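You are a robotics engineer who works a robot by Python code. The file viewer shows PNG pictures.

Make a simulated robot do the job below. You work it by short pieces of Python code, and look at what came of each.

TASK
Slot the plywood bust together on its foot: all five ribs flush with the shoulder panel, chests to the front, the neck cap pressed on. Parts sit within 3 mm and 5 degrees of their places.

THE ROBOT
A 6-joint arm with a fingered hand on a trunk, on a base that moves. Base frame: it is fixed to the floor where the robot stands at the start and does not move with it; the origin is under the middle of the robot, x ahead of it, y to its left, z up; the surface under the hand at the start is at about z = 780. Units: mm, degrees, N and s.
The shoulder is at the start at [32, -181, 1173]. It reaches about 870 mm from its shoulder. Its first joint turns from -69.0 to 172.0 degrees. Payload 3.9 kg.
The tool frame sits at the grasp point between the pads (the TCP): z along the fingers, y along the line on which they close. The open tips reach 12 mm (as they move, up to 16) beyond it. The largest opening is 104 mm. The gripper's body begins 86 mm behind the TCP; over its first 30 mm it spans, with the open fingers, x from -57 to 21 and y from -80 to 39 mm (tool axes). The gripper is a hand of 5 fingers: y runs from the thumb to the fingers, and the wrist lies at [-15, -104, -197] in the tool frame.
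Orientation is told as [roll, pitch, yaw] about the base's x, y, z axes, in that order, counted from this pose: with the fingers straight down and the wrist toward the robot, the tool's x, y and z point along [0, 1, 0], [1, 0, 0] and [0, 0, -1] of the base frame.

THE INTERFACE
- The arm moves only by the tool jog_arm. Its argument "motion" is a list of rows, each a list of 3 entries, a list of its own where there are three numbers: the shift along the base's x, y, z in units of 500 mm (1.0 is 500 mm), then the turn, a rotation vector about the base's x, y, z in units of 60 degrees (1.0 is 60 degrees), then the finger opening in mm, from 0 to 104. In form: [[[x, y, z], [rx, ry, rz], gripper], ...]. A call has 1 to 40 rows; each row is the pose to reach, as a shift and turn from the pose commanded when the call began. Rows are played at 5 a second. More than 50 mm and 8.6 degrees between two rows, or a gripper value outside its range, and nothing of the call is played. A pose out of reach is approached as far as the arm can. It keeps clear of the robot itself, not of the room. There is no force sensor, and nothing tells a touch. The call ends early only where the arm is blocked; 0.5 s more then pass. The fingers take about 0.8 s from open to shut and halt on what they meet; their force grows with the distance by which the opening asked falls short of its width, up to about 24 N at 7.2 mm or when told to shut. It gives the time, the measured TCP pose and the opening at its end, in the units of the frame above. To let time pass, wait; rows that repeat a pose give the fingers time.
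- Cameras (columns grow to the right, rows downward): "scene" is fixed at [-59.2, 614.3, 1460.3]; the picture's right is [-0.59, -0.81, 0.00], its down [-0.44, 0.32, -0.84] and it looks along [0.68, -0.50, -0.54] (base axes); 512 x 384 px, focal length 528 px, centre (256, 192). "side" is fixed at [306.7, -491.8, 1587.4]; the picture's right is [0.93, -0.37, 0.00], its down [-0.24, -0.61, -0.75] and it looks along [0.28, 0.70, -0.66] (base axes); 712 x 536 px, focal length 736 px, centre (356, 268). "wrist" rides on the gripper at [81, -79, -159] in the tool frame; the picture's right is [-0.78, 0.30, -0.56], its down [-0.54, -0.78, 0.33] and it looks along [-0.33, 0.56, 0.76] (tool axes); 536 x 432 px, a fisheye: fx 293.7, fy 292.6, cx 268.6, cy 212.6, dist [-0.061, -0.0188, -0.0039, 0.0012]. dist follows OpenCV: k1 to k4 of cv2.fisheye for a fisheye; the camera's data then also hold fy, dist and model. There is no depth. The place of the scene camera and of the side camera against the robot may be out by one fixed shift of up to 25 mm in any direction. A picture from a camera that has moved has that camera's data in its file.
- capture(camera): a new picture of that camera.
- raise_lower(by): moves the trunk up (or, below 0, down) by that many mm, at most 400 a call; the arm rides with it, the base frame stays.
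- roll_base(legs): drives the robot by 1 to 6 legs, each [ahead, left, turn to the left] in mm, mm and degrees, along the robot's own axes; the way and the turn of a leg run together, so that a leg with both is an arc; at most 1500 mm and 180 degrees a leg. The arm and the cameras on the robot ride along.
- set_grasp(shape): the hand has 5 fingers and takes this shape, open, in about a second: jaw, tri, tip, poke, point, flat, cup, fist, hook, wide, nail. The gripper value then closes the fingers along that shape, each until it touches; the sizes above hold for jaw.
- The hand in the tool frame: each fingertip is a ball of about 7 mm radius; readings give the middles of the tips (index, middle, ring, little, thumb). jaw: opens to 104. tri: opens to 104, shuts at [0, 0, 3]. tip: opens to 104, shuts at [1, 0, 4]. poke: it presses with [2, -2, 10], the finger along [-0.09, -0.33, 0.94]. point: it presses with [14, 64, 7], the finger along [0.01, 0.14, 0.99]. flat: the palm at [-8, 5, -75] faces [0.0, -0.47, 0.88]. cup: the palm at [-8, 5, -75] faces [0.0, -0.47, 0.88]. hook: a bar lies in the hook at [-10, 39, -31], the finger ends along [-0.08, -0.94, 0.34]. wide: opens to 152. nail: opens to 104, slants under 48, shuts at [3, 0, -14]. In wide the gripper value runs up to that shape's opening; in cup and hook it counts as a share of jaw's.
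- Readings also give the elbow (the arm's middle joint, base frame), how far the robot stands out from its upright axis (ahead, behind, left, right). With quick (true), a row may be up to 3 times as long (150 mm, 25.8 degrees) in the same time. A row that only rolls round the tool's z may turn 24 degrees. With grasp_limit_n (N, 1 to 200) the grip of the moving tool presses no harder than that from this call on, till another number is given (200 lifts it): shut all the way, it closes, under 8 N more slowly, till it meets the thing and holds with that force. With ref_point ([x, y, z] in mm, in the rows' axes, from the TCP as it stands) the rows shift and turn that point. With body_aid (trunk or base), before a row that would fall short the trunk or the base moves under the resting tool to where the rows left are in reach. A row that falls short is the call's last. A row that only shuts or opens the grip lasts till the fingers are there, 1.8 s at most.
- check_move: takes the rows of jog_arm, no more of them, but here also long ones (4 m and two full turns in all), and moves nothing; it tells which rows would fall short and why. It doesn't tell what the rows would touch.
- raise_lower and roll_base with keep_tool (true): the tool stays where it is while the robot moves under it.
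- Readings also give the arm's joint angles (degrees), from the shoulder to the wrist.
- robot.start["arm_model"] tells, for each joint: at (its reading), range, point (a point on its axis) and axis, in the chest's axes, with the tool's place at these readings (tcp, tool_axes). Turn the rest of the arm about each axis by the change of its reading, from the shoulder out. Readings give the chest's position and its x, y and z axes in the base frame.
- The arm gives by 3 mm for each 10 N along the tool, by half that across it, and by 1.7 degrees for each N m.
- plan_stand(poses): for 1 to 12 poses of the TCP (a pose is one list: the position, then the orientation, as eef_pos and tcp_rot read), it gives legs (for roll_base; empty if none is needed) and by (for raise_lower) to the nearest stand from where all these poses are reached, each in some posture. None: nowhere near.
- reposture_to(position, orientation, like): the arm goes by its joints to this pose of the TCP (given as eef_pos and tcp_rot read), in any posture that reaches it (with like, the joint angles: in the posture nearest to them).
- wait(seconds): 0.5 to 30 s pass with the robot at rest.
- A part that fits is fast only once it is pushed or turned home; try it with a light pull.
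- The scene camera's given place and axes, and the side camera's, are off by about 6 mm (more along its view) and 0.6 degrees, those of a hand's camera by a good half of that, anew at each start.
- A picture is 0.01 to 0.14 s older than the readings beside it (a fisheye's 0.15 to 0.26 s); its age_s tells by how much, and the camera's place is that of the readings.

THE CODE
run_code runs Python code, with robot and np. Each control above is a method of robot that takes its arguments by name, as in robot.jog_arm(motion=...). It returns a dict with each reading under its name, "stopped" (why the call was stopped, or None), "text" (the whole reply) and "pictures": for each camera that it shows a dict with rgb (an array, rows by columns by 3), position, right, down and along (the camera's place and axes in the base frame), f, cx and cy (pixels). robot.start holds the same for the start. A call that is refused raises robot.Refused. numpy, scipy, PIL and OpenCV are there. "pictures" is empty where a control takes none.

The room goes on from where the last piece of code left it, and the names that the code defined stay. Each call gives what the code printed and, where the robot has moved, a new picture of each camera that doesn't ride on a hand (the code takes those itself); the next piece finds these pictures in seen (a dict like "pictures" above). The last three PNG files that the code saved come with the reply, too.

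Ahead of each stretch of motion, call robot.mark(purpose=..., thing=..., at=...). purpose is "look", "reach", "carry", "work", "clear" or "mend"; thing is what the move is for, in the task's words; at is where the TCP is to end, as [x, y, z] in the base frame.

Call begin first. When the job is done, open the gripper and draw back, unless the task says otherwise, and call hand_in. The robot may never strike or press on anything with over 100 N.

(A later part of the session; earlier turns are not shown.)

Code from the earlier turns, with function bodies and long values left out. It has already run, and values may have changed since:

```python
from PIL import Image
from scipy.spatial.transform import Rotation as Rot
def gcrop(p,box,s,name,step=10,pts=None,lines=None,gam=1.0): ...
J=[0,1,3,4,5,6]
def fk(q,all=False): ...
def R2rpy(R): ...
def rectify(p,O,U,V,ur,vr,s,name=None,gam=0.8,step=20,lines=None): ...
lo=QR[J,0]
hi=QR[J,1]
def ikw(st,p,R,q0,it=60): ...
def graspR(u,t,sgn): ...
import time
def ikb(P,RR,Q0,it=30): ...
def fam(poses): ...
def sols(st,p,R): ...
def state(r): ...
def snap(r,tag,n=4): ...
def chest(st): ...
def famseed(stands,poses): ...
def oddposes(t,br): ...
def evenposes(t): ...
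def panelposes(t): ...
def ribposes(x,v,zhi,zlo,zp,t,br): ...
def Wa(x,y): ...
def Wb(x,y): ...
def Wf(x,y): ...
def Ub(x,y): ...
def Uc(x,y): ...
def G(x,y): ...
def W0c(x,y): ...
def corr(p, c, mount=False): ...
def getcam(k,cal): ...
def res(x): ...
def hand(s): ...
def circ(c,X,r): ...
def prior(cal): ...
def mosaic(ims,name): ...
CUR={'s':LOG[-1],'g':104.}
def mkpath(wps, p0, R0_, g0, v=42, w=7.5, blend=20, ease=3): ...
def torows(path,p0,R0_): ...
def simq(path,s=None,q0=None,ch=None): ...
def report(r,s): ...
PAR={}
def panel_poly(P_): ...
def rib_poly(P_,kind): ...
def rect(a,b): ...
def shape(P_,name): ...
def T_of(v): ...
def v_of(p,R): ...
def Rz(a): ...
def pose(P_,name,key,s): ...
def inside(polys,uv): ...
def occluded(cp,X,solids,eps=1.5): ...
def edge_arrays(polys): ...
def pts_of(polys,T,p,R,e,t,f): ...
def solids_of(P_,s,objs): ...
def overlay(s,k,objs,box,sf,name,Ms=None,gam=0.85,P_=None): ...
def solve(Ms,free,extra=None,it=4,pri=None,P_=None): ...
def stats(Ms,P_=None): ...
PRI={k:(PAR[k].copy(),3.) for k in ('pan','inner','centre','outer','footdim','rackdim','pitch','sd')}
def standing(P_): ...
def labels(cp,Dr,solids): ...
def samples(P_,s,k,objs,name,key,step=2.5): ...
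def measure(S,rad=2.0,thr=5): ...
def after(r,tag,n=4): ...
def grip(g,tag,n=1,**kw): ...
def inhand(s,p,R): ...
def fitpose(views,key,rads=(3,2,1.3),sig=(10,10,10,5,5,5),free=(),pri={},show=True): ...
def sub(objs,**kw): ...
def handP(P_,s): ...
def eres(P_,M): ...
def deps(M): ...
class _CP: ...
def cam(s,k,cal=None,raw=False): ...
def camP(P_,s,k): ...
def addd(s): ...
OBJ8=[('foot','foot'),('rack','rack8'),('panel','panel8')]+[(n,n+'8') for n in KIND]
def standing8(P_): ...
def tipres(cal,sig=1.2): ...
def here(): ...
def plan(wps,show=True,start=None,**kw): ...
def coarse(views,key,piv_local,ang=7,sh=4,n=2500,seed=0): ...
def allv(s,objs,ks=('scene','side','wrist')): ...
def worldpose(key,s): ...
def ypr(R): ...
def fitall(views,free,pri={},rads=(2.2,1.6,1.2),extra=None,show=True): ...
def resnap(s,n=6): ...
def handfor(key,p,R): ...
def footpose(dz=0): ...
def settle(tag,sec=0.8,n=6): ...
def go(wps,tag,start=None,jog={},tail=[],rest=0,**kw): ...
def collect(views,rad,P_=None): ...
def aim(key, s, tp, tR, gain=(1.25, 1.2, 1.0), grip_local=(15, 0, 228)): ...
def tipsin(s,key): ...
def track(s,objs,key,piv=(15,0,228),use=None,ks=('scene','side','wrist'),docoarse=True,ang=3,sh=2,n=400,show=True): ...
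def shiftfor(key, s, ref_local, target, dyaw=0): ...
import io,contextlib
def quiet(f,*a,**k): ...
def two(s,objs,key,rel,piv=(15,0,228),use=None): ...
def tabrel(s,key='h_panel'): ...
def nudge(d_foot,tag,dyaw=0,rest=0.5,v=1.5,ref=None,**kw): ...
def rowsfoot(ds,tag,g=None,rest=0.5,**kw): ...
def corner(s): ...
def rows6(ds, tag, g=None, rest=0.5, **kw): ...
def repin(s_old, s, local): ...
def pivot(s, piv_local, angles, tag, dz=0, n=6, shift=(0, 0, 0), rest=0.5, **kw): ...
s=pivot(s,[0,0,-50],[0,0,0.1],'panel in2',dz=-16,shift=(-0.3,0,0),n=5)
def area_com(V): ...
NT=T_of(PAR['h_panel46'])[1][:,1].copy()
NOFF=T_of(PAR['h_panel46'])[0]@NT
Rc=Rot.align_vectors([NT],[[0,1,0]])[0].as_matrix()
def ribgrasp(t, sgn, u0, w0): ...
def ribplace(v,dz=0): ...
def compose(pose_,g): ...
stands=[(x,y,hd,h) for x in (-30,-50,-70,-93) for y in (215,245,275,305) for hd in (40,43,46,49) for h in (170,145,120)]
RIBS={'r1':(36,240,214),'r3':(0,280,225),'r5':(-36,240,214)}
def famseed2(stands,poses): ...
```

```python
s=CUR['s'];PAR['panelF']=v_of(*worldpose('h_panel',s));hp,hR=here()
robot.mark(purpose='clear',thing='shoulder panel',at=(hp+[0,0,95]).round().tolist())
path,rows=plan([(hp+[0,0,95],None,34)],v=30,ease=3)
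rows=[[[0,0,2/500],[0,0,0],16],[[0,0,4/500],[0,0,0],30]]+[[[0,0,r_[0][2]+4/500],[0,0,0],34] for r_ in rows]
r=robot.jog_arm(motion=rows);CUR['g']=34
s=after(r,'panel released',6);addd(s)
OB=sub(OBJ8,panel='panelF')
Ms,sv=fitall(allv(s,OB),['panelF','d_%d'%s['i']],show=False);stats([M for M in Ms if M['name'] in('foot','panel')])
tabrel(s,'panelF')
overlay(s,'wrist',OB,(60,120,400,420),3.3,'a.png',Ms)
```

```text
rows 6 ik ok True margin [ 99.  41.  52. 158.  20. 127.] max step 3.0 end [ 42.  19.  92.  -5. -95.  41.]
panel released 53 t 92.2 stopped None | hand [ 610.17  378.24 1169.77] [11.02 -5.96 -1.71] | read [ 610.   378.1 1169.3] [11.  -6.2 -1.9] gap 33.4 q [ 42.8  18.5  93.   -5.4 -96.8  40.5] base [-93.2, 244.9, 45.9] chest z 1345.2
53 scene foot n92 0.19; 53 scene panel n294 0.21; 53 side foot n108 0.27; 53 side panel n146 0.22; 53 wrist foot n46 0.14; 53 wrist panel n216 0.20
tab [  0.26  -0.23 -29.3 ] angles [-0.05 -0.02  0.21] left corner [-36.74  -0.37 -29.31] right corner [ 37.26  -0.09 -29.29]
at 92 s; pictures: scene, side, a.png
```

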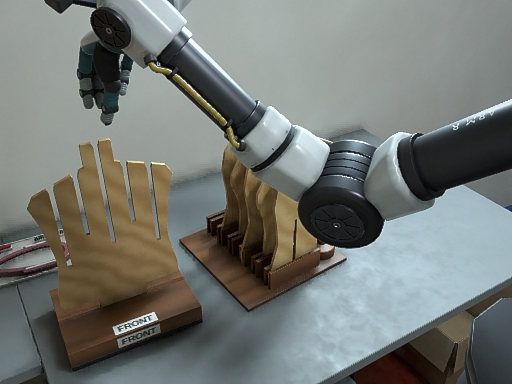

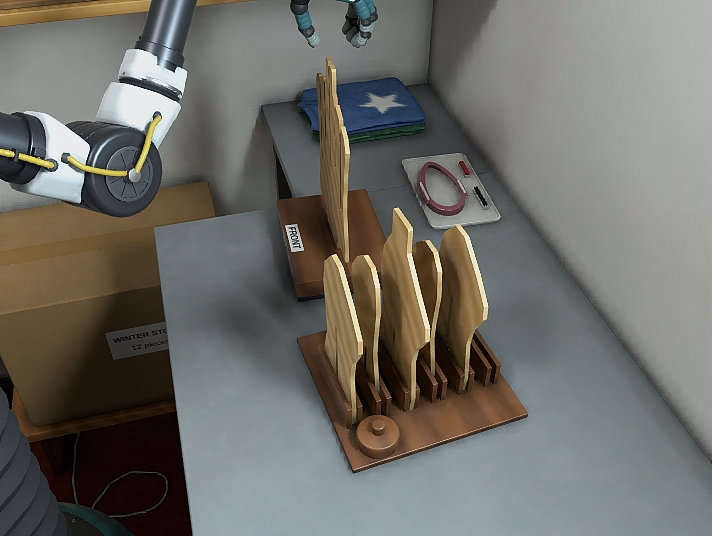

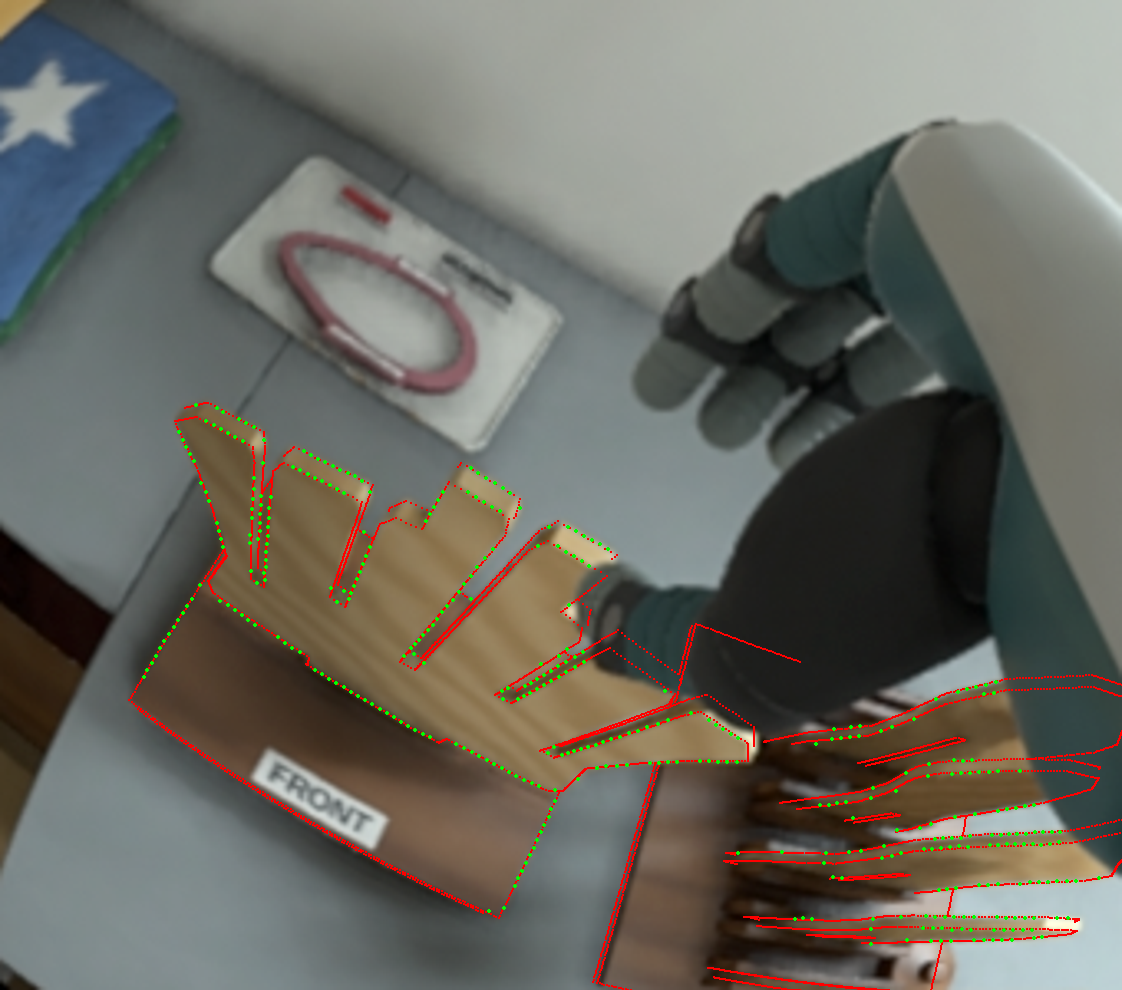

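```python
from scipy.spatial import cKDTree
def cloud(name,p,R,step=6):
    polys,T=shape(PAR,name);bl=polys[0].min(0);bh=polys[0].max(0)
    g=np.stack(np.meshgrid(np.arange(bl[0],bh[0],step),np.arange(bl[1],bh[1],step)),-1).reshape(-1,2);g=g[inside(polys,g)]
    A_,B_=edge_arrays(polys);e=np.vstack([a+(b-a)*np.linspace(0,1,max(2,int(np.linalg.norm(b-a)/3)))[:,None] for a,b in zip(A_,B_)])
    uv=np.vstack([g,e]);return np.vstack([p+np.c_[uv[:,0],np.full(len(uv),n),uv[:,1]]@R.T for n in (-T/2,T/2)])
def obst(objs,skip=()):
    return {n:cKDTree(cloud(n,*pose(PAR,n,k,None))) for n,k in objs if n not in skip and not k.startswith('h_')}
def seg(a,b,r0,r1=None,n=6):
    r1=r0 if r1 is None else r1;t=np.linspace(0,1,n)[:,None];return np.c_[np.array(a)+t*(np.array(b)-np.array(a)),r0+t*(r1-r0)]
def handsph(g):
    o=max(g,6)/2-3;S=[]
    for x,z,dy in ((6,3.5,0),(-11,3,0),(-28,0,0),(-43,-12,0)):
        tip=[x,9+o,z];dip=[x,21+o*.9,z-8];pip=[x,34+o*.6,z-35];mcp=[x-2,30,-72+(z-3)*.3]
        S+=[seg(tip,dip,7,7.5,3),seg(dip,pip,7.5,8.5,4),seg(pip,mcp,8.5,9,4)]
    S+=[seg([0,-8-o,2],[0,-19-o*.9,-20],7.5,9,4),seg([0,-19-o*.9,-20],[0,-41-o*.5,-50],9,12,4),seg([0,-41-o*.5,-50],[0,-45,-95],12,20,4)]
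    for x in (5,-17,-40): S+=[seg([x,25,-88],[x*.6-6,-50,-130],15,20,6)]
    S+=[seg([-15,-55,-132],[-15,-104,-197],42,52,4),seg([81,-79,-159],[60,-110,-200],24,24,3)]
    return np.vstack(S)
def armsph(q,ch):
    p,R,pts,axs=fk(q,True);pts=ch[0]+pts@ch[1].T;axs=axs@ch[1].T
    fe=pts[3]+axs[3]*((pts[4]-pts[3])@axs[3]);el=pts[3]+axs[3]*((pts[2]-pts[3])@axs[3])
    return np.vstack([seg(pts[1],pts[2],45),seg(pts[2]-25*axs[2],pts[2]+25*axs[2],62,62,2),seg(el,pts[3],50,50,3),seg(pts[3],fe,42),seg(fe,pts[4],52,52,3)]),ch[0]+ch[1]@p,ch[1]@R
def clear(path,Q,ch,obs,held=None,label=''):
    out={}
    def upd(k,d,i):
        if d<out.get(k,(1e9,))[0]: out[k]=(round(float(d),1),i)
    for i,((p,R,g),q6) in enumerate(zip(path,Q)):
        q=np.zeros(7);q[J]=q6[:6];A,_,_=armsph(q,ch);H=handsph(g);H=np.c_[p+H[:,:3]@R.T,H[:,3]]
        for n,T in obs.items():
            upd('arm-'+n,(T.query(A[:,:3])[0]-A[:,3]).min(),i);upd('hand-'+n,(T.query(H[:,:3])[0]-H[:,3]).min(),i)
            if held is not None: upd('part-'+n,T.query(p+held@R.T)[0].min(),i)
        upd('arm-table',min((A[:,2]-A[:,3]).min(),(H[:,2]-H[:,3]).min())-783,i)
    print(label,{k:v for k,v in sorted(out.items(),key=lambda kv:kv[1][0]) if v[0]<70})
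def q7(q6): q=np.zeros(7);q[J]=q6[:6];return q
ST=(-45,252,45,170);ch=chest(ST);TT=88
g1=ribgrasp(TT,1,20,214);gp,gR=compose(T_of(PAR['r18']),g1);print(gp,R2rpy(gR))
obs=obst(OB);q0=CUR['s']['q']
for off in ([0,-70,140],[0,-100,100],[-20,-120,60],[0,-90,170]):
    qe,ok=ikw(ch,gp+off,gR,q7([-55,62,90,58,60,88]));print(off,ok,qe[J].round())
    Q=np.array([q0[J]+(qe[J]-q0[J])*f for f in np.linspace(0,1,25)]);path=[armsph(q7(q),ch)[1:]+(34,) for q in Q]
    print(np.array([p for p,_,_ in path])[::4].round().tolist());clear(path,Q,ch,obs)
```

```text
[ 514.74   78.76 1000.21] [88.24 -5.61 -4.94]
[0, -70, 140] False [-66. 102. 123.  95. 100.  56.]
[[650.0, 379.0, 1175.0], [688.0, 362.0, 1135.0], [659.0, 359.0, 1128.0], [589.0, 356.0, 1143.0], [521.0, 338.0, 1171.0], [487.0, 302.0, 1191.0], [478.0, 249.0, 1181.0]]
 {'hand-panel': (9.3, 10), 'arm-r1': (47.5, 19), 'hand-r1': (47.6, 19)}
[0, -100, 100] False [-66. 101. 113.  94. 104.  64.]
[[650.0, 379.0, 1175.0], [693.0, 359.0, 1124.0], [674.0, 347.0, 1111.0], [618.0, 332.0, 1126.0], [564.0, 304.0, 1159.0], [535.0, 262.0, 1187.0], [521.0, 207.0, 1191.0]]
 {'hand-r1': (22.1, 21), 'arm-r1': (22.2, 21), 'hand-panel': (25.5, 11), 'hand-r3': (45.5, 15), 'arm-r3': (48.8, 15), 'arm-r2': (56.6, 19), 'hand-r2': (56.6, 19)}
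[-20, -120, 60] False [-66.  92.  95.  88. 103.  79.]
[[650.0, 379.0, 1175.0], [695.0, 359.0, 1100.0], [687.0, 330.0, 1064.0], [652.0, 288.0, 1068.0], [614.0, 235.0, 1104.0], [586.0, 174.0, 1151.0], [559.0, 111.0, 1187.0]]
 {'hand-r3': (-13.3, 14), 'arm-r1': (4.0, 15), 'hand-r1': (14.1, 14), 'arm-r3': (15.0, 13), 'hand-panel': (19.8, 9), 'hand-r2': (24.7, 15), 'arm-r2': (29.4, 14), 'hand-r4': (54.0, 14), 'hand-r5': (65.5, 15)}
[0, -90, 170] False [-66. 101. 128.  94. 100.  54.]
[[650.0, 379.0, 1175.0], [686.0, 364.0, 1140.0], [652.0, 367.0, 1137.0], [574.0, 367.0, 1154.0], [499.0, 350.0, 1182.0], [462.0, 314.0, 1201.0], [456.0, 259.0, 1188.0]]
 {'hand-panel': (3.4, 9), 'arm-r1': (61.6, 18), 'hand-r1': (61.7, 18)}
at 92 s; pictures: none, as the robot has not moved
```

```python
def ribpath(nm,key,g,v,H,via=None):
    p0,R0_=T_of(PAR[key]);pe,Re=ribplace(v,H+12);yaw=ypr(Re@R0_.T)[2]
    m1=p0+[0,0,55];m2=np.array([p0[0]*0.6+0.4*560,p0[1]+70,1000.]);m3=np.array([575,310,pe[2]+5])
    W=[(m1,R0_),(m2,Rz(yaw*0.3)@R0_),(m3,Rz(yaw*0.8)@R0_),(pe,Re),ribplace(v,0)]
    return compose((p0,R0_),g),[compose(w,g)+(0,) for w in W]
def score_paths(stands,start,wps,seeds_,sign=1):
    path=mkpath(wps,start[0],start[1],0,v=45,w=8,blend=30,ease=1)
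    M,Q=famseed2(stands,[(start[0],start[1],seeds_)]);m=M[0].copy();Q=Q[0];step=np.zeros(len(stands));Qs=[Q]
    CP=np.array([chest(s)[0] for s in stands]);CR=np.array([chest(s)[1] for s in stands])
    for p,R,_ in path:
        Q2,ok=ikb(np.einsum('nji,nj->ni',CR,p-CP),CR.transpose(0,2,1)@R,Q,14)
        mm=np.minimum(Q2-lo,hi-Q2);mm[:,2]=(mm[:,2]-15)/1.5;m=np.minimum(m,np.where(ok,mm.min(1),-99));step=np.maximum(step,np.abs(Q2-Q).max(1));Q=Q2;Qs.append(Q)
    return m,step,np.array(Qs)
stands=[(x,y,hd,h) for x in (-10,-40,-70,-100) for y in range(215,400,30) for hd in (31,36,41,46,51) for h in (170,120)]
SC={}
t0=time.time()
for t in (78,90):
  for nm,(v,H,w0) in RIBS.items():
    g=ribgrasp(t,1,20,w0);st,wps=ribpath(nm,nm+'8',g,v,H)
    m,step,Qs=score_paths(stands,st,wps,[[-45,62,70,40,60,110],[-10,55,45,5,50,130]]);SC[t,nm]=(m,step,Qs)
    o_=np.argsort(-(m-0.3*step))[:5];print(t,nm,[(stands[i],int(m[i]),int(step[i])) for i in o_])
  mall=np.min([SC[t,n][0] for n in RIBS],0);o_=np.argsort(-mall)[:4];print('  all',[(stands[i],[int(SC[t,n][0][i]) for n in RIBS],[int(SC[t,n][1][i]) for n in RIBS]) for i in o_])
  m2=np.min([SC[t,n][0] for n in ('r1','r3')],0);o_=np.argsort(-m2)[:4];print('  r1+r3',[(stands[i],int(m2[i])) for i in o_])
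  m2=np.min([SC[t,n][0] for n in ('r5','r3')],0);o_=np.argsort(-m2)[:4];print('  r3+r5',[(stands[i],int(m2[i])) for i in o_])
print(time.time()-t0)
```

```text
78 r1 [((-10, 215, 36, 170), -99, 33), ((-100, 395, 41, 170), -99, 37), ((-100, 335, 41, 170), -99, 37), ((-40, 335, 36, 170), -99, 37), ((-70, 245, 36, 170), -99, 38)]
78 r3 [((-100, 215, 31, 120), -99, 22), ((-40, 215, 36, 120), -99, 35), ((-100, 215, 31, 170), -99, 36), ((-10, 245, 41, 170), -99, 38), ((-70, 215, 51, 170), -99, 38)]
78 r5 [((-40, 215, 31, 170), -99, 21), ((-40, 245, 31, 120), -99, 26), ((-70, 245, 31, 120), -99, 29), ((-10, 215, 51, 170), -99, 39), ((-40, 215, 51, 170), -99, 41)]
  all [((-10, 215, 31, 170), [-99, -99, -99], [47, 90, 73]), ((-10, 215, 31, 120), [-99, -99, -99], [139, 50, 71]), ((-10, 215, 36, 170), [-99, -99, -99], [33, 55, 70]), ((-10, 215, 36, 120), [-99, -99, -99], [150, 145, 85])]
  r1+r3 [((-10, 215, 31, 170), -99), ((-10, 215, 31, 120), -99), ((-10, 215, 36, 170), -99), ((-10, 215, 36, 120), -99)]
  r3+r5 [((-10, 215, 31, 170), -99), ((-10, 215, 31, 120), -99), ((-10, 215, 36, 170), -99), ((-10, 215, 36, 120), -99)]
90 r1 [((-100, 245, 41, 120), -99, 32), ((-70, 215, 46, 170), -99, 34), ((-100, 275, 46, 170), -99, 34), ((-100, 215, 51, 170), -99, 36), ((-70, 305, 41, 170), -99, 36)]
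90 r3 [((-100, 245, 51, 170), -99, 35), ((-40, 365, 41, 170), -99, 37), ((-40, 245, 36, 120), -99, 38), ((-40, 335, 36, 120), -99, 39), ((-100, 215, 51, 120), -99, 40)]
90 r5 [((-70, 215, 31, 120), -99, 28), ((-10, 335, 46, 120), -99, 38), ((-10, 305, 51, 120), -99, 43), ((-10, 215, 51, 120), -99, 44), ((-40, 305, 51, 120), -99, 44)]
  all [((-10, 215, 31, 170), [-99, -99, -99], [48, 65, 97]), ((-10, 215, 31, 120), [-99, -99, -99], [43, 48, 99]), ((-10, 215, 36, 170), [-99, -99, -99], [49, 51, 75]), ((-10, 215, 36, 120), [-99, -99, -99], [149, 46, 77])]
  r1+r3 [((-10, 215, 31, 170), -99), ((-10, 215, 31, 120), -99), ((-10, 215, 36, 170), -99), ((-10, 215, 36, 120), -99)]
  r3+r5 [((-10, 215, 31, 170), -99), ((-10, 215, 31, 120), -99), ((-10, 215, 36, 170), -99), ((-10, 215, 36, 120), -99)]
6.95643424987793
at 92 s; pictures: none, as the robot has not moved
```

```python
for st,nm in [((-90,320,44,170),'r1'),((-50,240,46,170),'r5')]:
    v,H,w0=RIBS[nm];g=ribgrasp(85,1,20,w0);ch=chest(st);p0,R0_=T_of(PAR[nm+'8'])
    a=compose((p0+[0,0,55],R0_),g);b=compose(ribplace(v,H+12),g)
    qa,ok1=ikw(ch,*a,q7([-40,62,70,40,60,110]),150);qb,ok2=ikw(ch,*b,q7([50,0,93,90,95,-65]),150);print(nm,ok1,ok2,qa[J].round(),qb[J].round())
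    for f in np.linspace(0,1,9):
        q=qa+(qb-qa)*f;_,p,R=armsph(q,ch);Rr=R@g[1].T;print('  ',p.round(),'rib',(p-Rr@g[0]).round(),ypr(Rr).round(),q[J].round())
    # the planned path
    st_,wps=ribpath(nm,nm+'8',g,v,H);path=mkpath(wps,*st_,0,v=45,w=8,blend=30,ease=1);Q=simq(path,q0=qa,ch=ch)
    for (p,R,_),q in zip(path[::2],Q[::2]): print('     ',p.round(),q.round())
```

```text
r1 False True [-50.  73.  89.  67.  66.  85.] [ 48.  -1.  88.  87.  93. -53.]
   [ 534.  178. 1096.] rib [577. 239. 894.] [ 11.  11. -89.] [-50.  73.  89.  67.  66.  85.]
   [ 552.  171. 1127.] rib [664. 227. 952.] [  28.   17. -100.] [-37.  63.  89.  70.  69.  68.]
   [ 567.  169. 1148.] rib [ 724.  200. 1005.] [  38.   26. -114.] [-25.  54.  89.  72.  72.  51.]
   [ 581.  178. 1163.] rib [ 755.  171. 1036.] [  39.   34. -131.] [-13.  45.  89.  75.  76.  33.]
   [ 595.  199. 1174.] rib [ 761.  160. 1044.] [  32.   38. -152.] [-1. 36. 89. 77. 79. 16.]
   [ 607.  236. 1189.] rib [ 748.  181. 1036.] [  20.   35. -173.] [11. 27. 89. 79. 83. -1.]
   [ 615.  289. 1212.] rib [ 720.  240. 1031.] [ 10.  26. 174.] [ 23.  17.  88.  82.  86. -19.]
   [ 614.  356. 1250.] rib [ 677.  329. 1046.] [  4.  13. 169.] [ 35.   8.  88.  84.  90. -36.]
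   [ 598.  432. 1308.] rib [ 618.  428. 1094.] [  0.   0. 172.] [ 48.  -1.  88.  87.  93. -53.]
      [ 515.   80. 1044.] [-66.  89.  85.  84.  82.  88.   0.]
      [ 518.  111. 1125.] [-66.  98. 120. 105.  83.  56.   0.]
      [ 523.  148. 1204.] [-56.  84. 144. 102.  90.  28.   0.]
      [ 532.  196. 1242.] [-40. 112. 144. 141. 100.  26.   0.]
      [ 542.  245. 1273.] [ -8.  95. 143. 164.  99.   4.   0.]
      [ 553.  295. 1305.] [ 18.  47. 134. 144. 108. -52.   1.]
      [ 578.  372. 1310.] [ 35.   9. 113. 103.  91. -65.   1.]
      [ 598.  432. 1274.] [ 45.  -1.  87.  87.  93. -49.   1.]
      [ 598.  432. 1187.] [ 39.  -1.  80.  88.  94. -37.   1.]
      [ 598.  432. 1099.] [ 37.  -1.  67.  89.  94. -22.   1.]
r5 True True [-18.  58.  54.  19.  49. 127.] [ 42.  -6.  98.  80.  93. -58.]
   [ 675.   78. 1055.] rib [676.  98. 841.] [ -0.   0. -90.] [-18.  58.  54.  19.  49. 127.]
   [ 659.  135. 1082.] rib [733. 183. 886.] [ 20.   8. -91.] [-11.  50.  59.  26.  55. 104.]
   [ 649.  184. 1120.] rib [786. 241. 965.] [ 37.  18. -96.] [-3. 42. 65. 34. 60. 81.]
   [ 641.  220. 1164.] rib [ 820.  259. 1052.] [  48.   30. -107.] [ 4. 34. 70. 42. 66. 58.]
   [ 635.  246. 1207.] rib [ 829.  245. 1115.] [  48.   42. -125.] [12. 26. 76. 49. 71. 34.]
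   [ 629.  265. 1243.] rib [ 811.  227. 1135.] [  32.   47. -154.] [20. 18. 82. 57. 77. 11.]
   [ 622.  285. 1269.] rib [ 767.  236. 1119.] [  13.   38. -180.] [ 27.  10.  87.  65.  82. -12.]
   [ 610.  315. 1288.] rib [ 699.  283. 1095.] [  4.  20. 170.] [ 35.   2.  93.  72.  88. -35.]
   [ 588.  361. 1307.] rib [ 608.  357. 1093.] [  0.   0. 172.] [ 42.  -6.  98.  80.  93. -58.]
      [ 674.   79. 1043.] [-15.  56.  50.  14.  50. 128.   1.]
      [ 652.  108. 1120.] [-66. 112. 102. 116.  83.  73.   0.]
      [ 626.  142. 1195.] [-51. 109. 134. 120.  90.  47.   0.]
      [ 604.  188. 1238.] [-16.  92. 137. 155.  86.   8.   0.]
      [ 584.  237. 1268.] [  1.  76. 136. 164. 100. -18.   0.]
      [ 564.  286. 1299.] [ 20.  24. 136. 126.  98. -67.   1.]
      [ 570.  331. 1310.] [ 32.  -2. 118.  93.  87. -68.   1.]
      [ 588.  360. 1271.] [ 39.  -5.  97.  81.  94. -53.   1.]
      [ 588.  360. 1185.] [ 33.  -5.  91.  82.  95. -41.   1.]
      [ 588.  360. 1099.] [ 30.  -4.  80.  85.  96. -27.   1.]
at 92 s; pictures: none, as the robot has not moved
```

```python
def famseed3(stands,poses):
    CP=np.array([chest(s)[0] for s in stands]);CR=np.array([chest(s)[1] for s in stands]);M=[];QQ=[]
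    for p,R,q0s in poses:
        P=np.einsum('nji,nj->ni',CR,np.array(p)-CP);RR=CR.transpose(0,2,1)@R;bm=np.full(len(stands),-99.);bq=np.zeros((len(stands),6))
        for q0 in q0s:
            Q,ok=ikb(P,RR,np.tile(np.array(q0,float),(len(stands),1)),40)
            mm=np.minimum(Q-lo,hi-Q);mm[:,2]=(mm[:,2]-15)/1.5;m=np.where(ok&(Q[:,4]<0),mm.min(1),-99);u=m>bm;bm[u]=m[u];bq[u]=Q[u]
        M.append(bm);QQ.append(bq)
    return np.array(M),np.array(QQ)
XY=[(x,y) for x in (10,-25,-60,-95,-130) for y in range(170,420,35)];H1=(-5,5,15,25,35);H2=(30,37,44,51,58,65)
s1=[xy+(h,170) for xy in XY for h in H1];s2=[xy+(h,170) for xy in XY for h in H2]
R1={};R2={}
for t in (45,55,65,75):
  for nm,(v,H,w0) in RIBS.items():
    g=ribgrasp(t,1,18,w0+3);p0,R0_=T_of(PAR[nm+'8'])
    M1,Q1=famseed3(s1,[compose((p0+[0,0,dz],R0_),g)+([[15,37,90,80,-60,12],[40,20,55,60,-60,5]],) for dz in (0,70)])
    M2,Q2=famseed3(s2,[compose(ribplace(v,dz),g)+([[57,-12,67,-84,-108,138],[30,-9,60,-74,-100,160]],) for dz in ((290 if v>=0 else 252),20)])
    m1=M1.min(0).reshape(len(XY),-1);m2=M2.min(0).reshape(len(XY),-1);R1[t,nm]=(m1,Q1);R2[t,nm]=(m2,Q2)
    tot=np.minimum(m1.max(1),m2.max(1));o_=np.argsort(-tot)[:3]
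    print(t,nm,[(XY[i],H1[m1[i].argmax()],int(m1[i].max()),H2[m2[i].argmax()],int(m2[i].max())) for i in o_],'best place',s2[m2.argmax()][:3],int(m2.max()),Q2[:,m2.argmax()].round().astype(int).tolist())
```

```text
45 r1 [((-130, 415), 15, 29, 30, 11), ((-130, 380), 15, 33, 37, 8), ((-95, 415), 5, 32, 30, 7)] best place (-130, 415, 30) 11 [[77, -4, 40, -65, -104, 119], [53, -4, 36, -64, -91, 144]]
45 r3 [((-130, 415), 35, 11, 30, 10), ((-130, 380), 25, 18, 30, 10), ((-130, 310), 25, 30, 37, 8)] best place (-130, 415, 30) 10 [[74, -1, 50, -65, -105, 112], [48, -2, 48, -62, -92, 137]]
45 r5 [((-95, 310), 35, 19, 30, 7), ((-95, 275), 35, 25, 30, 7), ((-95, 345), 35, 6, 30, 7)] best place (-130, 415, 30) 11 [[64, 2, 61, -63, -104, 110], [43, 1, 56, -60, -91, 134]]
55 r1 [((-130, 415), 15, 21, 30, 14), ((-95, 415), 15, 30, 30, 13), ((-130, 380), 15, 28, 37, 13)] best place (-130, 415, 30) 14 [[70, -5, 49, -71, -99, 124], [49, -5, 38, -71, -87, 153]]
55 r3 [((-95, 380), 25, 21, 30, 12), ((-130, 345), 25, 16, 37, 12), ((-95, 345), 25, 28, 30, 12)] best place (-130, 415, 30) 15 [[68, -2, 57, -70, -99, 117], [44, -2, 50, -69, -87, 146]]
55 r5 [((10, 415), 25, 18, 30, 12), ((-25, 380), 25, 15, 30, 11), ((-60, 345), 35, 14, 30, 11)] best place (-130, 415, 30) 17 [[58, 1, 67, -67, -98, 116], [39, 1, 57, -67, -86, 143]]
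65 r1 [((-95, 415), 15, 22, 37, 16), ((-60, 415), 5, 26, 37, 15), ((-60, 380), 5, 32, 37, 14)] best place (-95, 415, 37) 16 [[57, 0, 71, -77, -98, 121], [34, 0, 58, -75, -90, 156]]
65 r3 [((-95, 345), 25, 19, 37, 15), ((-60, 380), 15, 17, 37, 14), ((-60, 345), 15, 25, 37, 14)] best place (-95, 415, 30) 17 [[58, -5, 71, -78, -95, 119], [34, -4, 60, -78, -85, 153]]
65 r5 [((10, 380), 25, 17, 37, 15), ((-60, 275), 35, 19, 37, 12), ((-25, 345), 25, 12, 37, 15)] best place (-95, 415, 30) 21 [[49, -2, 79, -75, -93, 119], [30, -1, 66, -75, -84, 151]]
75 r1 [((10, 415), -5, 28, 44, 12), ((-25, 415), 5, 26, 44, 11), ((10, 380), -5, 30, 44, 10)] best place (10, 415, 44) 12 [[41, -1, 100, -89, -99, 115], [14, -1, 83, -84, -95, 159]]
75 r3 [((10, 415), 15, 16, 37, 15), ((10, 380), 5, 24, 44, 15), ((-25, 380), 15, 19, 44, 13)] best place (10, 415, 37) 15 [[42, -7, 101, -90, -93, 113], [13, -6, 86, -87, -89, 156]]
75 r5 [((10, 345), 25, 15, 44, 13), ((10, 310), 15, 17, 44, 11), ((10, 275), 15, 24, 51, 10)] best place (10, 380, 44) 14 [[32, 3, 107, -85, -100, 117], [8, 1, 90, -81, -95, 157]]
at 92 s; pictures: none, as the robot has not moved
```

```python
def rotabout(pose_,xy,a):
    c=np.array([xy[0],xy[1],0.]);return c+Rz(a)@(pose_[0]-c),Rz(a)@pose_[1]
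W0={'r1':217,'r3':228,'r5':217};ZH={'r1':290,'r3':290,'r5':252}
def oddplan(nm,xy,h1,h2,t,key=None,g=None):
    v=RIBS[nm][0];g=g or ribgrasp(t,1,20,W0[nm]);p0,R0_=T_of(PAR[key or nm+'8'])
    hi_=ribplace(v,ZH[nm]);mid=rotabout(hi_,xy,h1-h2);yaw=(ypr(mid[1]@R0_.T)[2]+270)%360-270
    m1=p0+[0,0,50]
    W=[(m1,R0_),(m1+[0,-25,110],Rz(-8)@R0_),((m1+mid[0])/2*[1,1,0]+[0,-25,1085],Rz(yaw*0.45)@R0_),mid]
    return compose((p0,R0_),g),[compose(w,g)+(0,) for w in W],[compose(w,g)+(0,) for w in (hi_,ribplace(v,0))]
def evalodd(nm,xy,h1,h2,t,verbose=False):
    st,wps,ins=oddplan(nm,xy,h1,h2,t);c1=chest(xy+(h1,170));c2=chest(xy+(h2,170))
    q,ok=ikw(c1,*st,q7([20,35,80,75,-60,10]),100)
    if not ok: return -99,0,0
    pa=mkpath(wps,*st,0,v=45,w=8,blend=25,ease=1);Q=simq(pa,q0=q,ch=c1)
    pb=mkpath(ins[1:],*ins[0][:2],0,v=45,ease=1);Q2=simq(pb,q0=q7(Q[-1]),ch=c2);QQ=np.vstack([np.r_[q[J],1],Q,Q2])
    mm=np.minimum(QQ[:,:6]-lo,hi-QQ[:,:6]);mm[:,2]=(mm[:,2]-15)/1.5
    if verbose: print(QQ.round().astype(int))
    return (mm.min() if QQ[:,6].all() else -99),np.abs(np.diff(QQ[:,:6],axis=0)).max(),len(pa)
t0=time.time()
for xy in [(-50,330),(-30,330),(-20,310),(-60,305)]:
  for t in (60,66):
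    row=[]
    for nm in RIBS:
        res_=[(evalodd(nm,xy,h1,h2,t),h1,h2) for h1 in {'r1':(0,8,16),'r3':(10,18,26),'r5':(22,29,36)}[nm] for h2 in (36,42)]
        b=max(res_,key=lambda x:x[0][0]-0.2*x[0][1]);row.append((nm,b[1],b[2],int(b[0][0]),int(b[0][1]),b[0][2]))
    print(xy,t,row)
print(time.time()-t0)
```

```text
(-50, 330) 60 [('r1', 0, 36, 3, 14, 20), ('r3', 10, 36, 6, 20, 18), ('r5', 22, 36, -99, 0, 0)]
(-50, 330) 66 [('r1', 0, 36, 3, 16, 20), ('r3', 10, 36, 5, 23, 18), ('r5', 22, 36, -99, 0, 0)]
(-30, 330) 60 [('r1', 0, 36, 0, 15, 20), ('r3', 10, 36, 3, 23, 18), ('r5', 36, 42, -99, 132, 16)]
(-30, 330) 66 [('r1', 0, 36, 0, 18, 20), ('r3', 10, 36, 2, 27, 18), ('r5', 22, 36, -99, 128, 17)]
(-20, 310) 60 [('r1', 0, 36, 0, 14, 20), ('r3', 10, 36, 2, 22, 18), ('r5', 29, 42, -99, 136, 17)]
(-20, 310) 66 [('r1', 0, 36, 0, 17, 20), ('r3', 10, 36, 1, 27, 18), ('r5', 29, 42, -99, 126, 17)]
(-60, 305) 60 [('r1', 0, 36, 5, 12, 20), ('r3', 10, 36, 8, 17, 18), ('r5', 22, 36, -99, 0, 0)]
(-60, 305) 66 [('r1', 0, 42, 3, 14, 20), ('r3', 10, 36, 7, 19, 18), ('r5', 22, 36, -99, 0, 0)]
49.97192883491516
at 92 s; pictures: none, as the robot has not moved
```

```python
evalodd('r1',(-60,305),0,38,63,True);evalodd('r3',(-60,305),12,38,63,True)
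for xy,h1 in [((-60,305),29),((-20,290),22),((0,290),18),((10,330),22)]:
    print(xy,h1);g=ribgrasp(63,1,20,217);st=compose(T_of(PAR['r58']),g);print(sols(xy+(h1,170),*st))
```

```text
[[  22   27   78   88  -58    3    1]
 [  22   30   85   86  -59   11    1]
 [  21   33   92   83  -57   21    1]
 [  21   36   99   80  -56   30    1]
 [  20   39  105   72  -53   43    1]
 [  19   39  111   59  -52   56    1]
 [  18   37  116   46  -54   68    1]
 [  20   33  119   34  -60   76    1]
 [  23   28  121   22  -67   80    1]
 [  27   21  122   11  -75   81    1]
 [  32   14  121   -1  -81   81    1]
 [  35    7  119  -13  -83   79    1]
 [  38    0  115  -26  -83   80    1]
 [  40   -5  111  -39  -81   83    1]
 [  42   -9  106  -49  -81   88    1]
 [  44  -11   99  -59  -81   94    1]
 [  47  -12   93  -68  -84  101    1]
 [  50  -12   85  -74  -87  108    1]
 [  54  -12   77  -79  -92  115    1]
 [  59  -12   67  -83  -98  122    1]
 [  64  -11   56  -84 -104  129    1]
 [  59  -11   57  -84 -103  133    1]
 [  55  -11   57  -84 -102  137    1]
 [  51  -11   56  -83 -101  142    1]
 [  48  -11   54  -83 -100  147    1]
 [  45  -11   51  -82  -98  153    1]
 [  44  -10   46  -81  -97  159    1]
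 [  43  -10   39  -80  -95  167    1]]
[[  27   38   64   98  -54   -3    1]
 [  25   41   73   96  -53    7    1]
 [  23   45   81   93  -50   18    1]
 [  22   50   88   89  -47   29    1]
 [  18   54   97   79  -42   45    1]
 [  15   54  105   60  -40   66    1]
 [  14   53  111   42  -44   83    1]
 [  17   49  115   29  -54   93    1]
 [  22   41  118   18  -66   95    1]
 [  29   32  119    7  -77   93    1]
 [  34   22  118   -7  -84   89    1]
 [  38   12  115  -22  -86   87    1]
 [  41    5  110  -36  -86   88    1]
 [  44    0  105  -48  -86   91    1]
 [  46   -4   99  -59  -86   96    1]
 [  49   -7   92  -68  -89  102    1]
 [  53   -8   84  -75  -92  109    1]
 [  56   -9   76  -81  -97  115    1]
 [  61   -9   66  -85 -103  122    1]
 [  56   -9   67  -84 -102  126    1]
 [  51   -9   68  -84 -101  130    1]
 [  47   -9   67  -83 -100  135    1]
 [  43   -9   65  -82  -99  140    1]
 [  40   -9   62  -82  -98  146    1]
 [  38   -9   58  -81  -96  152    1]
 [  37   -8   53  -80  -95  159    1]]
(-60, 305) 29
[[33, 51, 33, 117, -57, -21]]
(-20, 290) 22
[[23, 46, 57, 110, -49, -9], [28, 40, 29, -60, 57, 143]]
(0, 290) 18
[[23, 43, 62, 105, -49, -5], [28, 37, 35, -64, 57, 146]]
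(10, 330) 22
[[15, 53, 60, 122, -49, -13], [20, 44, 35, -52, 58, 143]]
at 92 s; pictures: none, as the robot has not moved
```

```python
def legto(x,y,hd,arc=True):
    bx,by,bh=CUR['s']['base'];d=np.array([x-bx,y-by,0]);dt=hd-bh
    v=Rz(-(bh+(dt/2 if arc else 0)))@d/(np.sinc(dt/360) if arc else 1);return [float(v[0]),float(v[1]),float(dt)]
def sweep(x,y,hd,obs,held=None):
    s=CUR['s'];b=np.array(s['base']);path=[];out=[]
    for f in np.linspace(0,1,9):
        st=tuple(b+(np.array([x,y,hd])-b)*f)+(170,);ch=chest(st);_,p,R=armsph(s['q'],ch)
        with contextlib.redirect_stdout(io.StringIO()) as o_: clear([(p,R,CUR['g'])],[s['q'][J]],ch,obs,held)
        out.append(o_.getvalue().strip()[:70])
    print(p.round(),R2rpy(R).round(),out)
print(evalodd('r1',(-55,315),3,37,60))
sweep(-55,315,3,obs)
leg=legto(-55,315,3);print(leg)
g1=ribgrasp(60,1,20,217);gp,gR=compose(T_of(PAR['r18']),g1)
robot.mark(purpose='reach',thing='left inner rib',at=gp.round().tolist())
s=after(robot.roll_base(legs=[leg]),'stand r1',6);addd(s)
Ms,sv=fitall(allv(s,OB),['d_%d'%s['i']],show=False);print(PAR['d_%d'%s['i']]-PRI['d_%d'%s['i']][0])
overlay(s,'wrist',OB,(0,60,400,420),2.8,'a.png',Ms)
```

```text
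(np.float64(3.5666335874487913), np.float64(15.860621688317828), 19)
[ 547.  -56. 1175.] [ 11.  -6. -45.] ["{'hand-panel': (44.3, 0)}", "{'hand-panel': (58.2, 0)}", '{}', '{}', '{}', '{}', '{}', '{}', '{}']
[65.30343296030016, 49.14260211563239, -42.9]
stand r1 54 t 94.6 stopped None | hand [ 551.33  -65.57 1169.9 ] [ 11.06  -6.05 -44.98] | read [ 550.8  -64.3 1169. ] [ 11.1  -6.1 -45. ] gap 33.7 q [ 42.7  18.4  93.2  -5.5 -96.8  40.5] base [-48.7, 313.6, 2.9] chest z 1344.6
[ 0.03  0.02 -0.05  1.06 -0.31 -0.63]
at 95 s; pictures: scene, side, a.png
```

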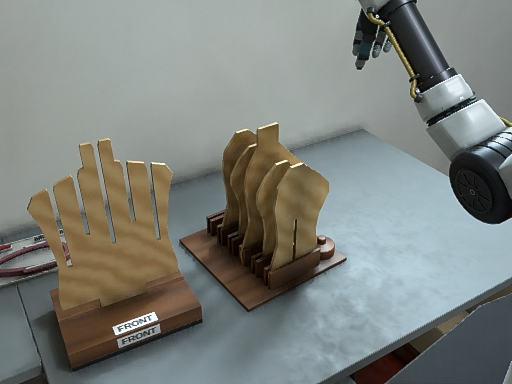

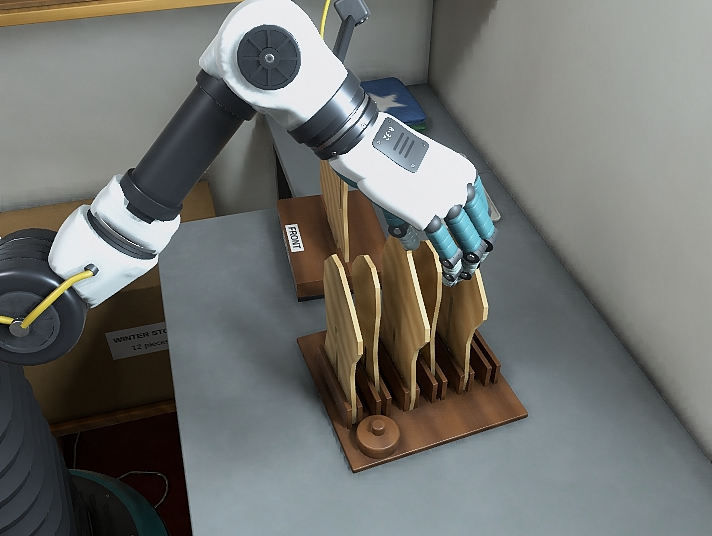

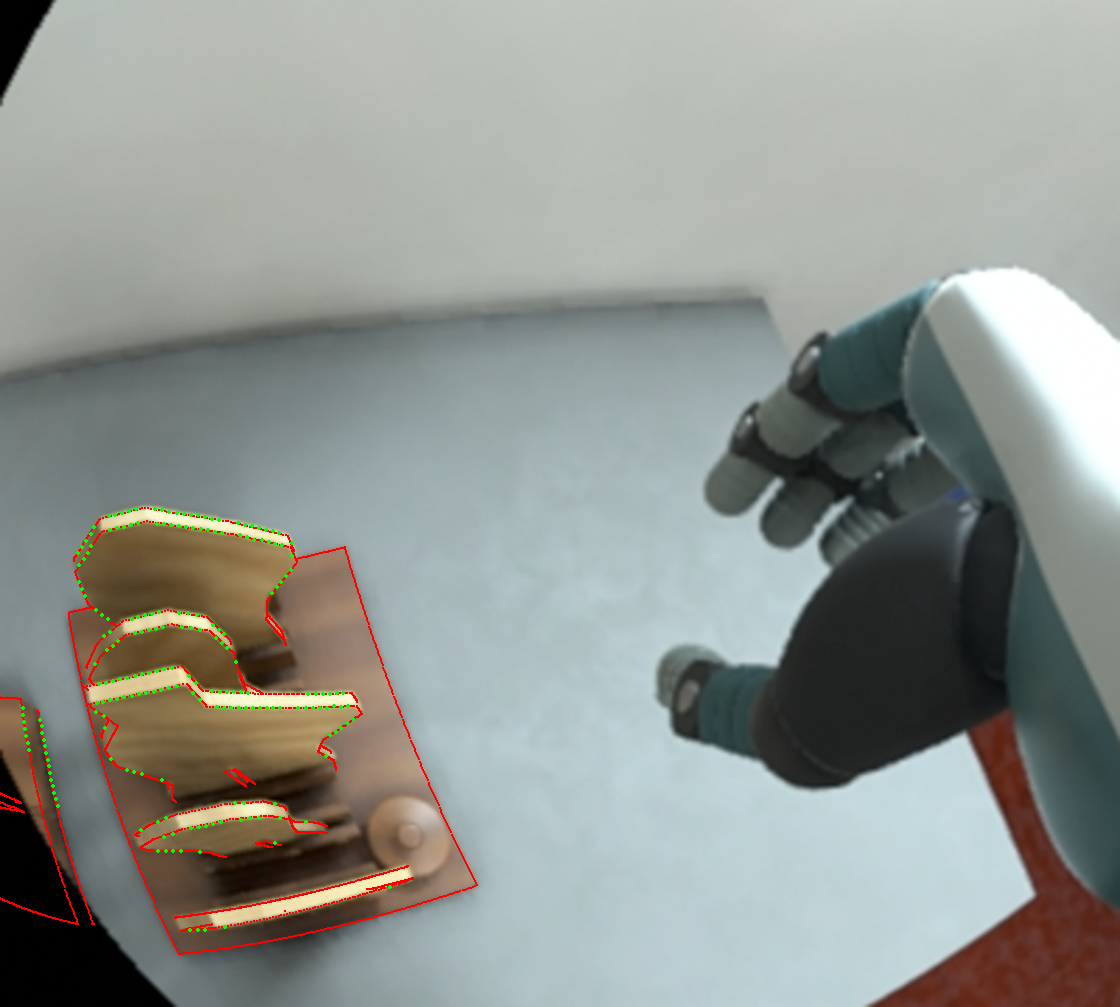

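```python
import inspect
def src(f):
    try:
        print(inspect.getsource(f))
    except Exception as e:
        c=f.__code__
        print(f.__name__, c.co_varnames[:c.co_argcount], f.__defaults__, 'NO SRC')
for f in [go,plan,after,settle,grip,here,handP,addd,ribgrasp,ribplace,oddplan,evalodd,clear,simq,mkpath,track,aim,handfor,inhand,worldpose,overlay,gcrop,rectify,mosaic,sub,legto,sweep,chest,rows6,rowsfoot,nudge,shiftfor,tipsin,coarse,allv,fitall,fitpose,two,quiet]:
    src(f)
```

```text
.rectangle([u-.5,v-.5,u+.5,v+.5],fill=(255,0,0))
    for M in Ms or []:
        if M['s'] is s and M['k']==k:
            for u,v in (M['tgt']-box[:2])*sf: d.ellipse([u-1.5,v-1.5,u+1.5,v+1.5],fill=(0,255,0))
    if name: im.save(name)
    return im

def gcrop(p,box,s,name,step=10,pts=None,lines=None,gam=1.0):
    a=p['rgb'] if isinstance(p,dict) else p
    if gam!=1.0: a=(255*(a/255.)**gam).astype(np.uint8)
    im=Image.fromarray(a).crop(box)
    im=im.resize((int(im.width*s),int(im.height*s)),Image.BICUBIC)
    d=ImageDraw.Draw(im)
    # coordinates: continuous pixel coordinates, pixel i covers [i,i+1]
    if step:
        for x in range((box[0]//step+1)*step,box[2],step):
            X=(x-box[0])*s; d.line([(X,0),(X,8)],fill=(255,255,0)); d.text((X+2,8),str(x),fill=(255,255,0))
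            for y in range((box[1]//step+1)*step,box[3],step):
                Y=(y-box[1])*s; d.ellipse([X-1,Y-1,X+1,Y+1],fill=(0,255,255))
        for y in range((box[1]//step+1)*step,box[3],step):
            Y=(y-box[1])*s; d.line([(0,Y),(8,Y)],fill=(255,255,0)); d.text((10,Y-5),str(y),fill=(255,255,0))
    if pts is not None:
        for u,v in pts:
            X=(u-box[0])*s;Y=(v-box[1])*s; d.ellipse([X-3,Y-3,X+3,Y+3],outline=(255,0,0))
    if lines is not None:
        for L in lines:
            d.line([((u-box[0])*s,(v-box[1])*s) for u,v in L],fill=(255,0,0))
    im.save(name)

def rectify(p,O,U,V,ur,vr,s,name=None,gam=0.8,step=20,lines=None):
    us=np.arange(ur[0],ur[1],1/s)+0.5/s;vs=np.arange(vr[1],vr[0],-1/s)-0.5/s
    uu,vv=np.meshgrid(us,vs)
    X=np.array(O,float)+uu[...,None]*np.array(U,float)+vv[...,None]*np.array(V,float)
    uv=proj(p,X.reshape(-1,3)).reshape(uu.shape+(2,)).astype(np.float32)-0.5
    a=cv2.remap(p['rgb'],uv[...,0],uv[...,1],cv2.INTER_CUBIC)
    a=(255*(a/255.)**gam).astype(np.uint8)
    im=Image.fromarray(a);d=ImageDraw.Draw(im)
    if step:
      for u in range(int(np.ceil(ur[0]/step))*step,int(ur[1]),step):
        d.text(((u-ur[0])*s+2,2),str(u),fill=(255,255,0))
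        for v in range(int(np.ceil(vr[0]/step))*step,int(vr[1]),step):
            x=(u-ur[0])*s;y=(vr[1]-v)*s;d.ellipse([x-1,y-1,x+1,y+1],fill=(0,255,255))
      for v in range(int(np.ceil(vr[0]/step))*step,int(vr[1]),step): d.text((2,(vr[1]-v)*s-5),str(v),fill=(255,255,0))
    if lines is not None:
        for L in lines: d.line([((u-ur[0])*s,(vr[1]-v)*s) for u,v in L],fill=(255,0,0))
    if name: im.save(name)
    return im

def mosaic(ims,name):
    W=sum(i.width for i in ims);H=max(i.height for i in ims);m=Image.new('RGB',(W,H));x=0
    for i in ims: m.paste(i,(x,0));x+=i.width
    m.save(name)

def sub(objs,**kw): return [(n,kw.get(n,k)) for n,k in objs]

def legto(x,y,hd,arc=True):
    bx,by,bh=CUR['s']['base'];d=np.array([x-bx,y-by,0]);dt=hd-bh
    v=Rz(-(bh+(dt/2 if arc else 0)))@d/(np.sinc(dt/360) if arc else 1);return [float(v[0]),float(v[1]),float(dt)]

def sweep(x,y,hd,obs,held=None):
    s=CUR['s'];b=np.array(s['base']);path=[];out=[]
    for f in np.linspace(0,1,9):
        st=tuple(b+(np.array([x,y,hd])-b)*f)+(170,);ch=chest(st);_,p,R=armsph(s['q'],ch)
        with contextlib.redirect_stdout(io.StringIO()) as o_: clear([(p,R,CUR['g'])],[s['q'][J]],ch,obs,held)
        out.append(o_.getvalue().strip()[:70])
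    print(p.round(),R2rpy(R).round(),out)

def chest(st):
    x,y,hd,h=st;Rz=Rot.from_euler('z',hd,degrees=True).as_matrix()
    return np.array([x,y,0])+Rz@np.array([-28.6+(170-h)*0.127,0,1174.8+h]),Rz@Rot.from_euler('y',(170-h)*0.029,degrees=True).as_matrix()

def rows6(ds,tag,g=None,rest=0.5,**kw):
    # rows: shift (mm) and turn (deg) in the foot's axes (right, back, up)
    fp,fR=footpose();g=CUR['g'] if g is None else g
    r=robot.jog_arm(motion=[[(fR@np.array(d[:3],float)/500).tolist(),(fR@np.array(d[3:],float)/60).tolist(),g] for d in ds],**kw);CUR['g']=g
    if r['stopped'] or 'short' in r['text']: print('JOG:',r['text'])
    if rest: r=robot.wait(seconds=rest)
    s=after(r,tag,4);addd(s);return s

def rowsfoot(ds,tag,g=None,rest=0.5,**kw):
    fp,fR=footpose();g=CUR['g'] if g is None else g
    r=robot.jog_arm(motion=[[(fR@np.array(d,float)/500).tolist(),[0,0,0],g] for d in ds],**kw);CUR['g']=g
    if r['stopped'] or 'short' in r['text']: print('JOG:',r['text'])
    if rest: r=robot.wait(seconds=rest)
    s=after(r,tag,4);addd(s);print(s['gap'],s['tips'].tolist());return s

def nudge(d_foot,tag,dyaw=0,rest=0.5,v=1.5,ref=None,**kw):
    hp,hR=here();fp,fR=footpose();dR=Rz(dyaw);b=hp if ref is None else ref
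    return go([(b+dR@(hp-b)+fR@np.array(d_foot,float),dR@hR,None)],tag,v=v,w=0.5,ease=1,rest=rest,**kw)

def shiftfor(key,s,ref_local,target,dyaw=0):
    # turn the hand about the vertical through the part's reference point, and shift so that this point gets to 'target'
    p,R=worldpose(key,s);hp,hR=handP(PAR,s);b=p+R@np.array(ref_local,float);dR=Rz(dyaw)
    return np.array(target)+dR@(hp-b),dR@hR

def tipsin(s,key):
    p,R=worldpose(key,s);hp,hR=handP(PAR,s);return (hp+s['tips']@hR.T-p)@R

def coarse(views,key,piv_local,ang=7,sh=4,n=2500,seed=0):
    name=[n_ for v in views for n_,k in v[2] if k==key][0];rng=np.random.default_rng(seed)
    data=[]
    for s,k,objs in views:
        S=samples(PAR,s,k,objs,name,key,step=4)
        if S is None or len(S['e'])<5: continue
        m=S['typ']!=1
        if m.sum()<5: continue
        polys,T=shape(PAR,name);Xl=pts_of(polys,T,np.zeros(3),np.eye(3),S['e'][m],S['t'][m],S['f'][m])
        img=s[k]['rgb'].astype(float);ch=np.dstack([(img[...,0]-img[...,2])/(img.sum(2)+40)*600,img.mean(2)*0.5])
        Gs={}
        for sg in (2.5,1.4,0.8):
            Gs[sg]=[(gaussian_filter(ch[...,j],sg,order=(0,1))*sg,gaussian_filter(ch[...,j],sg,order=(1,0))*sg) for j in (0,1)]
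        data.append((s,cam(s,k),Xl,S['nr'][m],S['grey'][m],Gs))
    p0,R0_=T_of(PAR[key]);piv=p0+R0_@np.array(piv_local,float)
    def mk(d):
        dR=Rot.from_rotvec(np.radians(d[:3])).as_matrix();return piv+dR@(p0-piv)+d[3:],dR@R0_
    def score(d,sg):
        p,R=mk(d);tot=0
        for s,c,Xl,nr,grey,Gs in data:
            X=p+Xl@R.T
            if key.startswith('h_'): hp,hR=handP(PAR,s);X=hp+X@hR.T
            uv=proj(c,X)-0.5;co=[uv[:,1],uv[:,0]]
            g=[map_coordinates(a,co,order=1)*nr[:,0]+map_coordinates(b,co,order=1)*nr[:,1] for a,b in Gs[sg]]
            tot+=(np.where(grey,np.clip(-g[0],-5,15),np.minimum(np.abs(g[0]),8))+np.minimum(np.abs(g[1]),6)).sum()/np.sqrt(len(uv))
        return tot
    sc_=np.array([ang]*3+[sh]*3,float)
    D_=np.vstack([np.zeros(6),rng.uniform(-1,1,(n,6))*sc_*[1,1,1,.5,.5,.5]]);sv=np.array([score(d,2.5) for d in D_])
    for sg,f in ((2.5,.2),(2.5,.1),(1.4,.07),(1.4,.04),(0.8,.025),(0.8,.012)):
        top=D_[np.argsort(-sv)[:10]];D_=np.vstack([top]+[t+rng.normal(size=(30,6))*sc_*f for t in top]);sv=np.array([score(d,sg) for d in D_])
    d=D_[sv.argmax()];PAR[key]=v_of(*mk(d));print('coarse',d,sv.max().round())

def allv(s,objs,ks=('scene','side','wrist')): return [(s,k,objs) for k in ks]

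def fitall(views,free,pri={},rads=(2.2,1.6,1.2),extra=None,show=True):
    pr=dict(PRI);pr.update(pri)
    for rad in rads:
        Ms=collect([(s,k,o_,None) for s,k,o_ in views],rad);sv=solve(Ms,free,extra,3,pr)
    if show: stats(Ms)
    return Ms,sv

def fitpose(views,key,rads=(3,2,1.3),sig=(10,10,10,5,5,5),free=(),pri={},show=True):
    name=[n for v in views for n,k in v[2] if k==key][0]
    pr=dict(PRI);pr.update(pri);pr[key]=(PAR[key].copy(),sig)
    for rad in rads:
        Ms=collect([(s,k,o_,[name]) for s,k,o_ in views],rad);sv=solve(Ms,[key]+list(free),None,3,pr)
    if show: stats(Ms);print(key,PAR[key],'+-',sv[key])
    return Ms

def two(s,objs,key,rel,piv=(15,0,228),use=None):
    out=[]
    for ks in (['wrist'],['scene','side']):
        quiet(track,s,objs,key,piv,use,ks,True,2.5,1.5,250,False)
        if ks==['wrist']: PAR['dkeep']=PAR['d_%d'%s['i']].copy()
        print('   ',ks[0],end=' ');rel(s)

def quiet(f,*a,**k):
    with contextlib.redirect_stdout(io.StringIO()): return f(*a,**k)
at 95 s; pictures: none, as the robot has not moved
```

```python
s=CUR['s']
Image.fromarray(s['scene']['rgb']).resize((1024,768),Image.BICUBIC).save('a.png')
Image.fromarray(s['side']['rgb']).resize((1068,804),Image.BICUBIC).save('b.png')
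Image.fromarray(s['wrist']['rgb']).resize((1072,864),Image.BICUBIC).save('c.png')
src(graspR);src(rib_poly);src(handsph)
print(NT,NOFF,Rc.round(3),lo,hi)
g1=ribgrasp(60,1,20,217); gp,gR=compose(T_of(PAR['r18']),g1)
print(gp,R2rpy(gR),gR.round(2),here()[0],here()[1].round(2))
```

```text
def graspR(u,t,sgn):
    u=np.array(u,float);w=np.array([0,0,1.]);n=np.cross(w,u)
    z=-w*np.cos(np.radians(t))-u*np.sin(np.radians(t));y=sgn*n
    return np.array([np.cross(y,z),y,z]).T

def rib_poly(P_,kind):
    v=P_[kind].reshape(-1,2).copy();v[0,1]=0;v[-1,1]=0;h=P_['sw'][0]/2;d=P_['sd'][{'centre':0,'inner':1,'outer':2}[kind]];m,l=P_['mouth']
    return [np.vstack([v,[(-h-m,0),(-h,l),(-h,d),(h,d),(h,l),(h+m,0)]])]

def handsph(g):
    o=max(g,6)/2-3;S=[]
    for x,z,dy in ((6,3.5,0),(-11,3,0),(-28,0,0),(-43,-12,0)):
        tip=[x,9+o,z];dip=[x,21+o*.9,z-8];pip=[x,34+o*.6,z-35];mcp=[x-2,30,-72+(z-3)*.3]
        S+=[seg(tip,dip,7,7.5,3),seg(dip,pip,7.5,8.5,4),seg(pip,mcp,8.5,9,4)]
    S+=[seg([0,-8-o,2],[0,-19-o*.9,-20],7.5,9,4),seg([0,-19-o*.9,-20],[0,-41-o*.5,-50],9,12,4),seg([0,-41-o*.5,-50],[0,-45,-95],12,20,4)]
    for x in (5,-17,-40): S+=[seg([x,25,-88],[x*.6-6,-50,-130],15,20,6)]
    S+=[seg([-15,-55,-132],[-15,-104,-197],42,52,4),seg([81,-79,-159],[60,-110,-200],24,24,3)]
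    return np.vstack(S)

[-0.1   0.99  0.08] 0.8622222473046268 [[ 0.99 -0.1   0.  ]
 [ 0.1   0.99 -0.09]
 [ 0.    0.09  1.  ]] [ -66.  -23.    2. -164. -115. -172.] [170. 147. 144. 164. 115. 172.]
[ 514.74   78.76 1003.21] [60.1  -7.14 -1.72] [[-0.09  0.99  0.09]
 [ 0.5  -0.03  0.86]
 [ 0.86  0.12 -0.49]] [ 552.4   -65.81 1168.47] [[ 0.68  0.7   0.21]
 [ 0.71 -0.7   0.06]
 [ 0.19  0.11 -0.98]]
at 95 s; pictures: a.png, b.png, c.png
```

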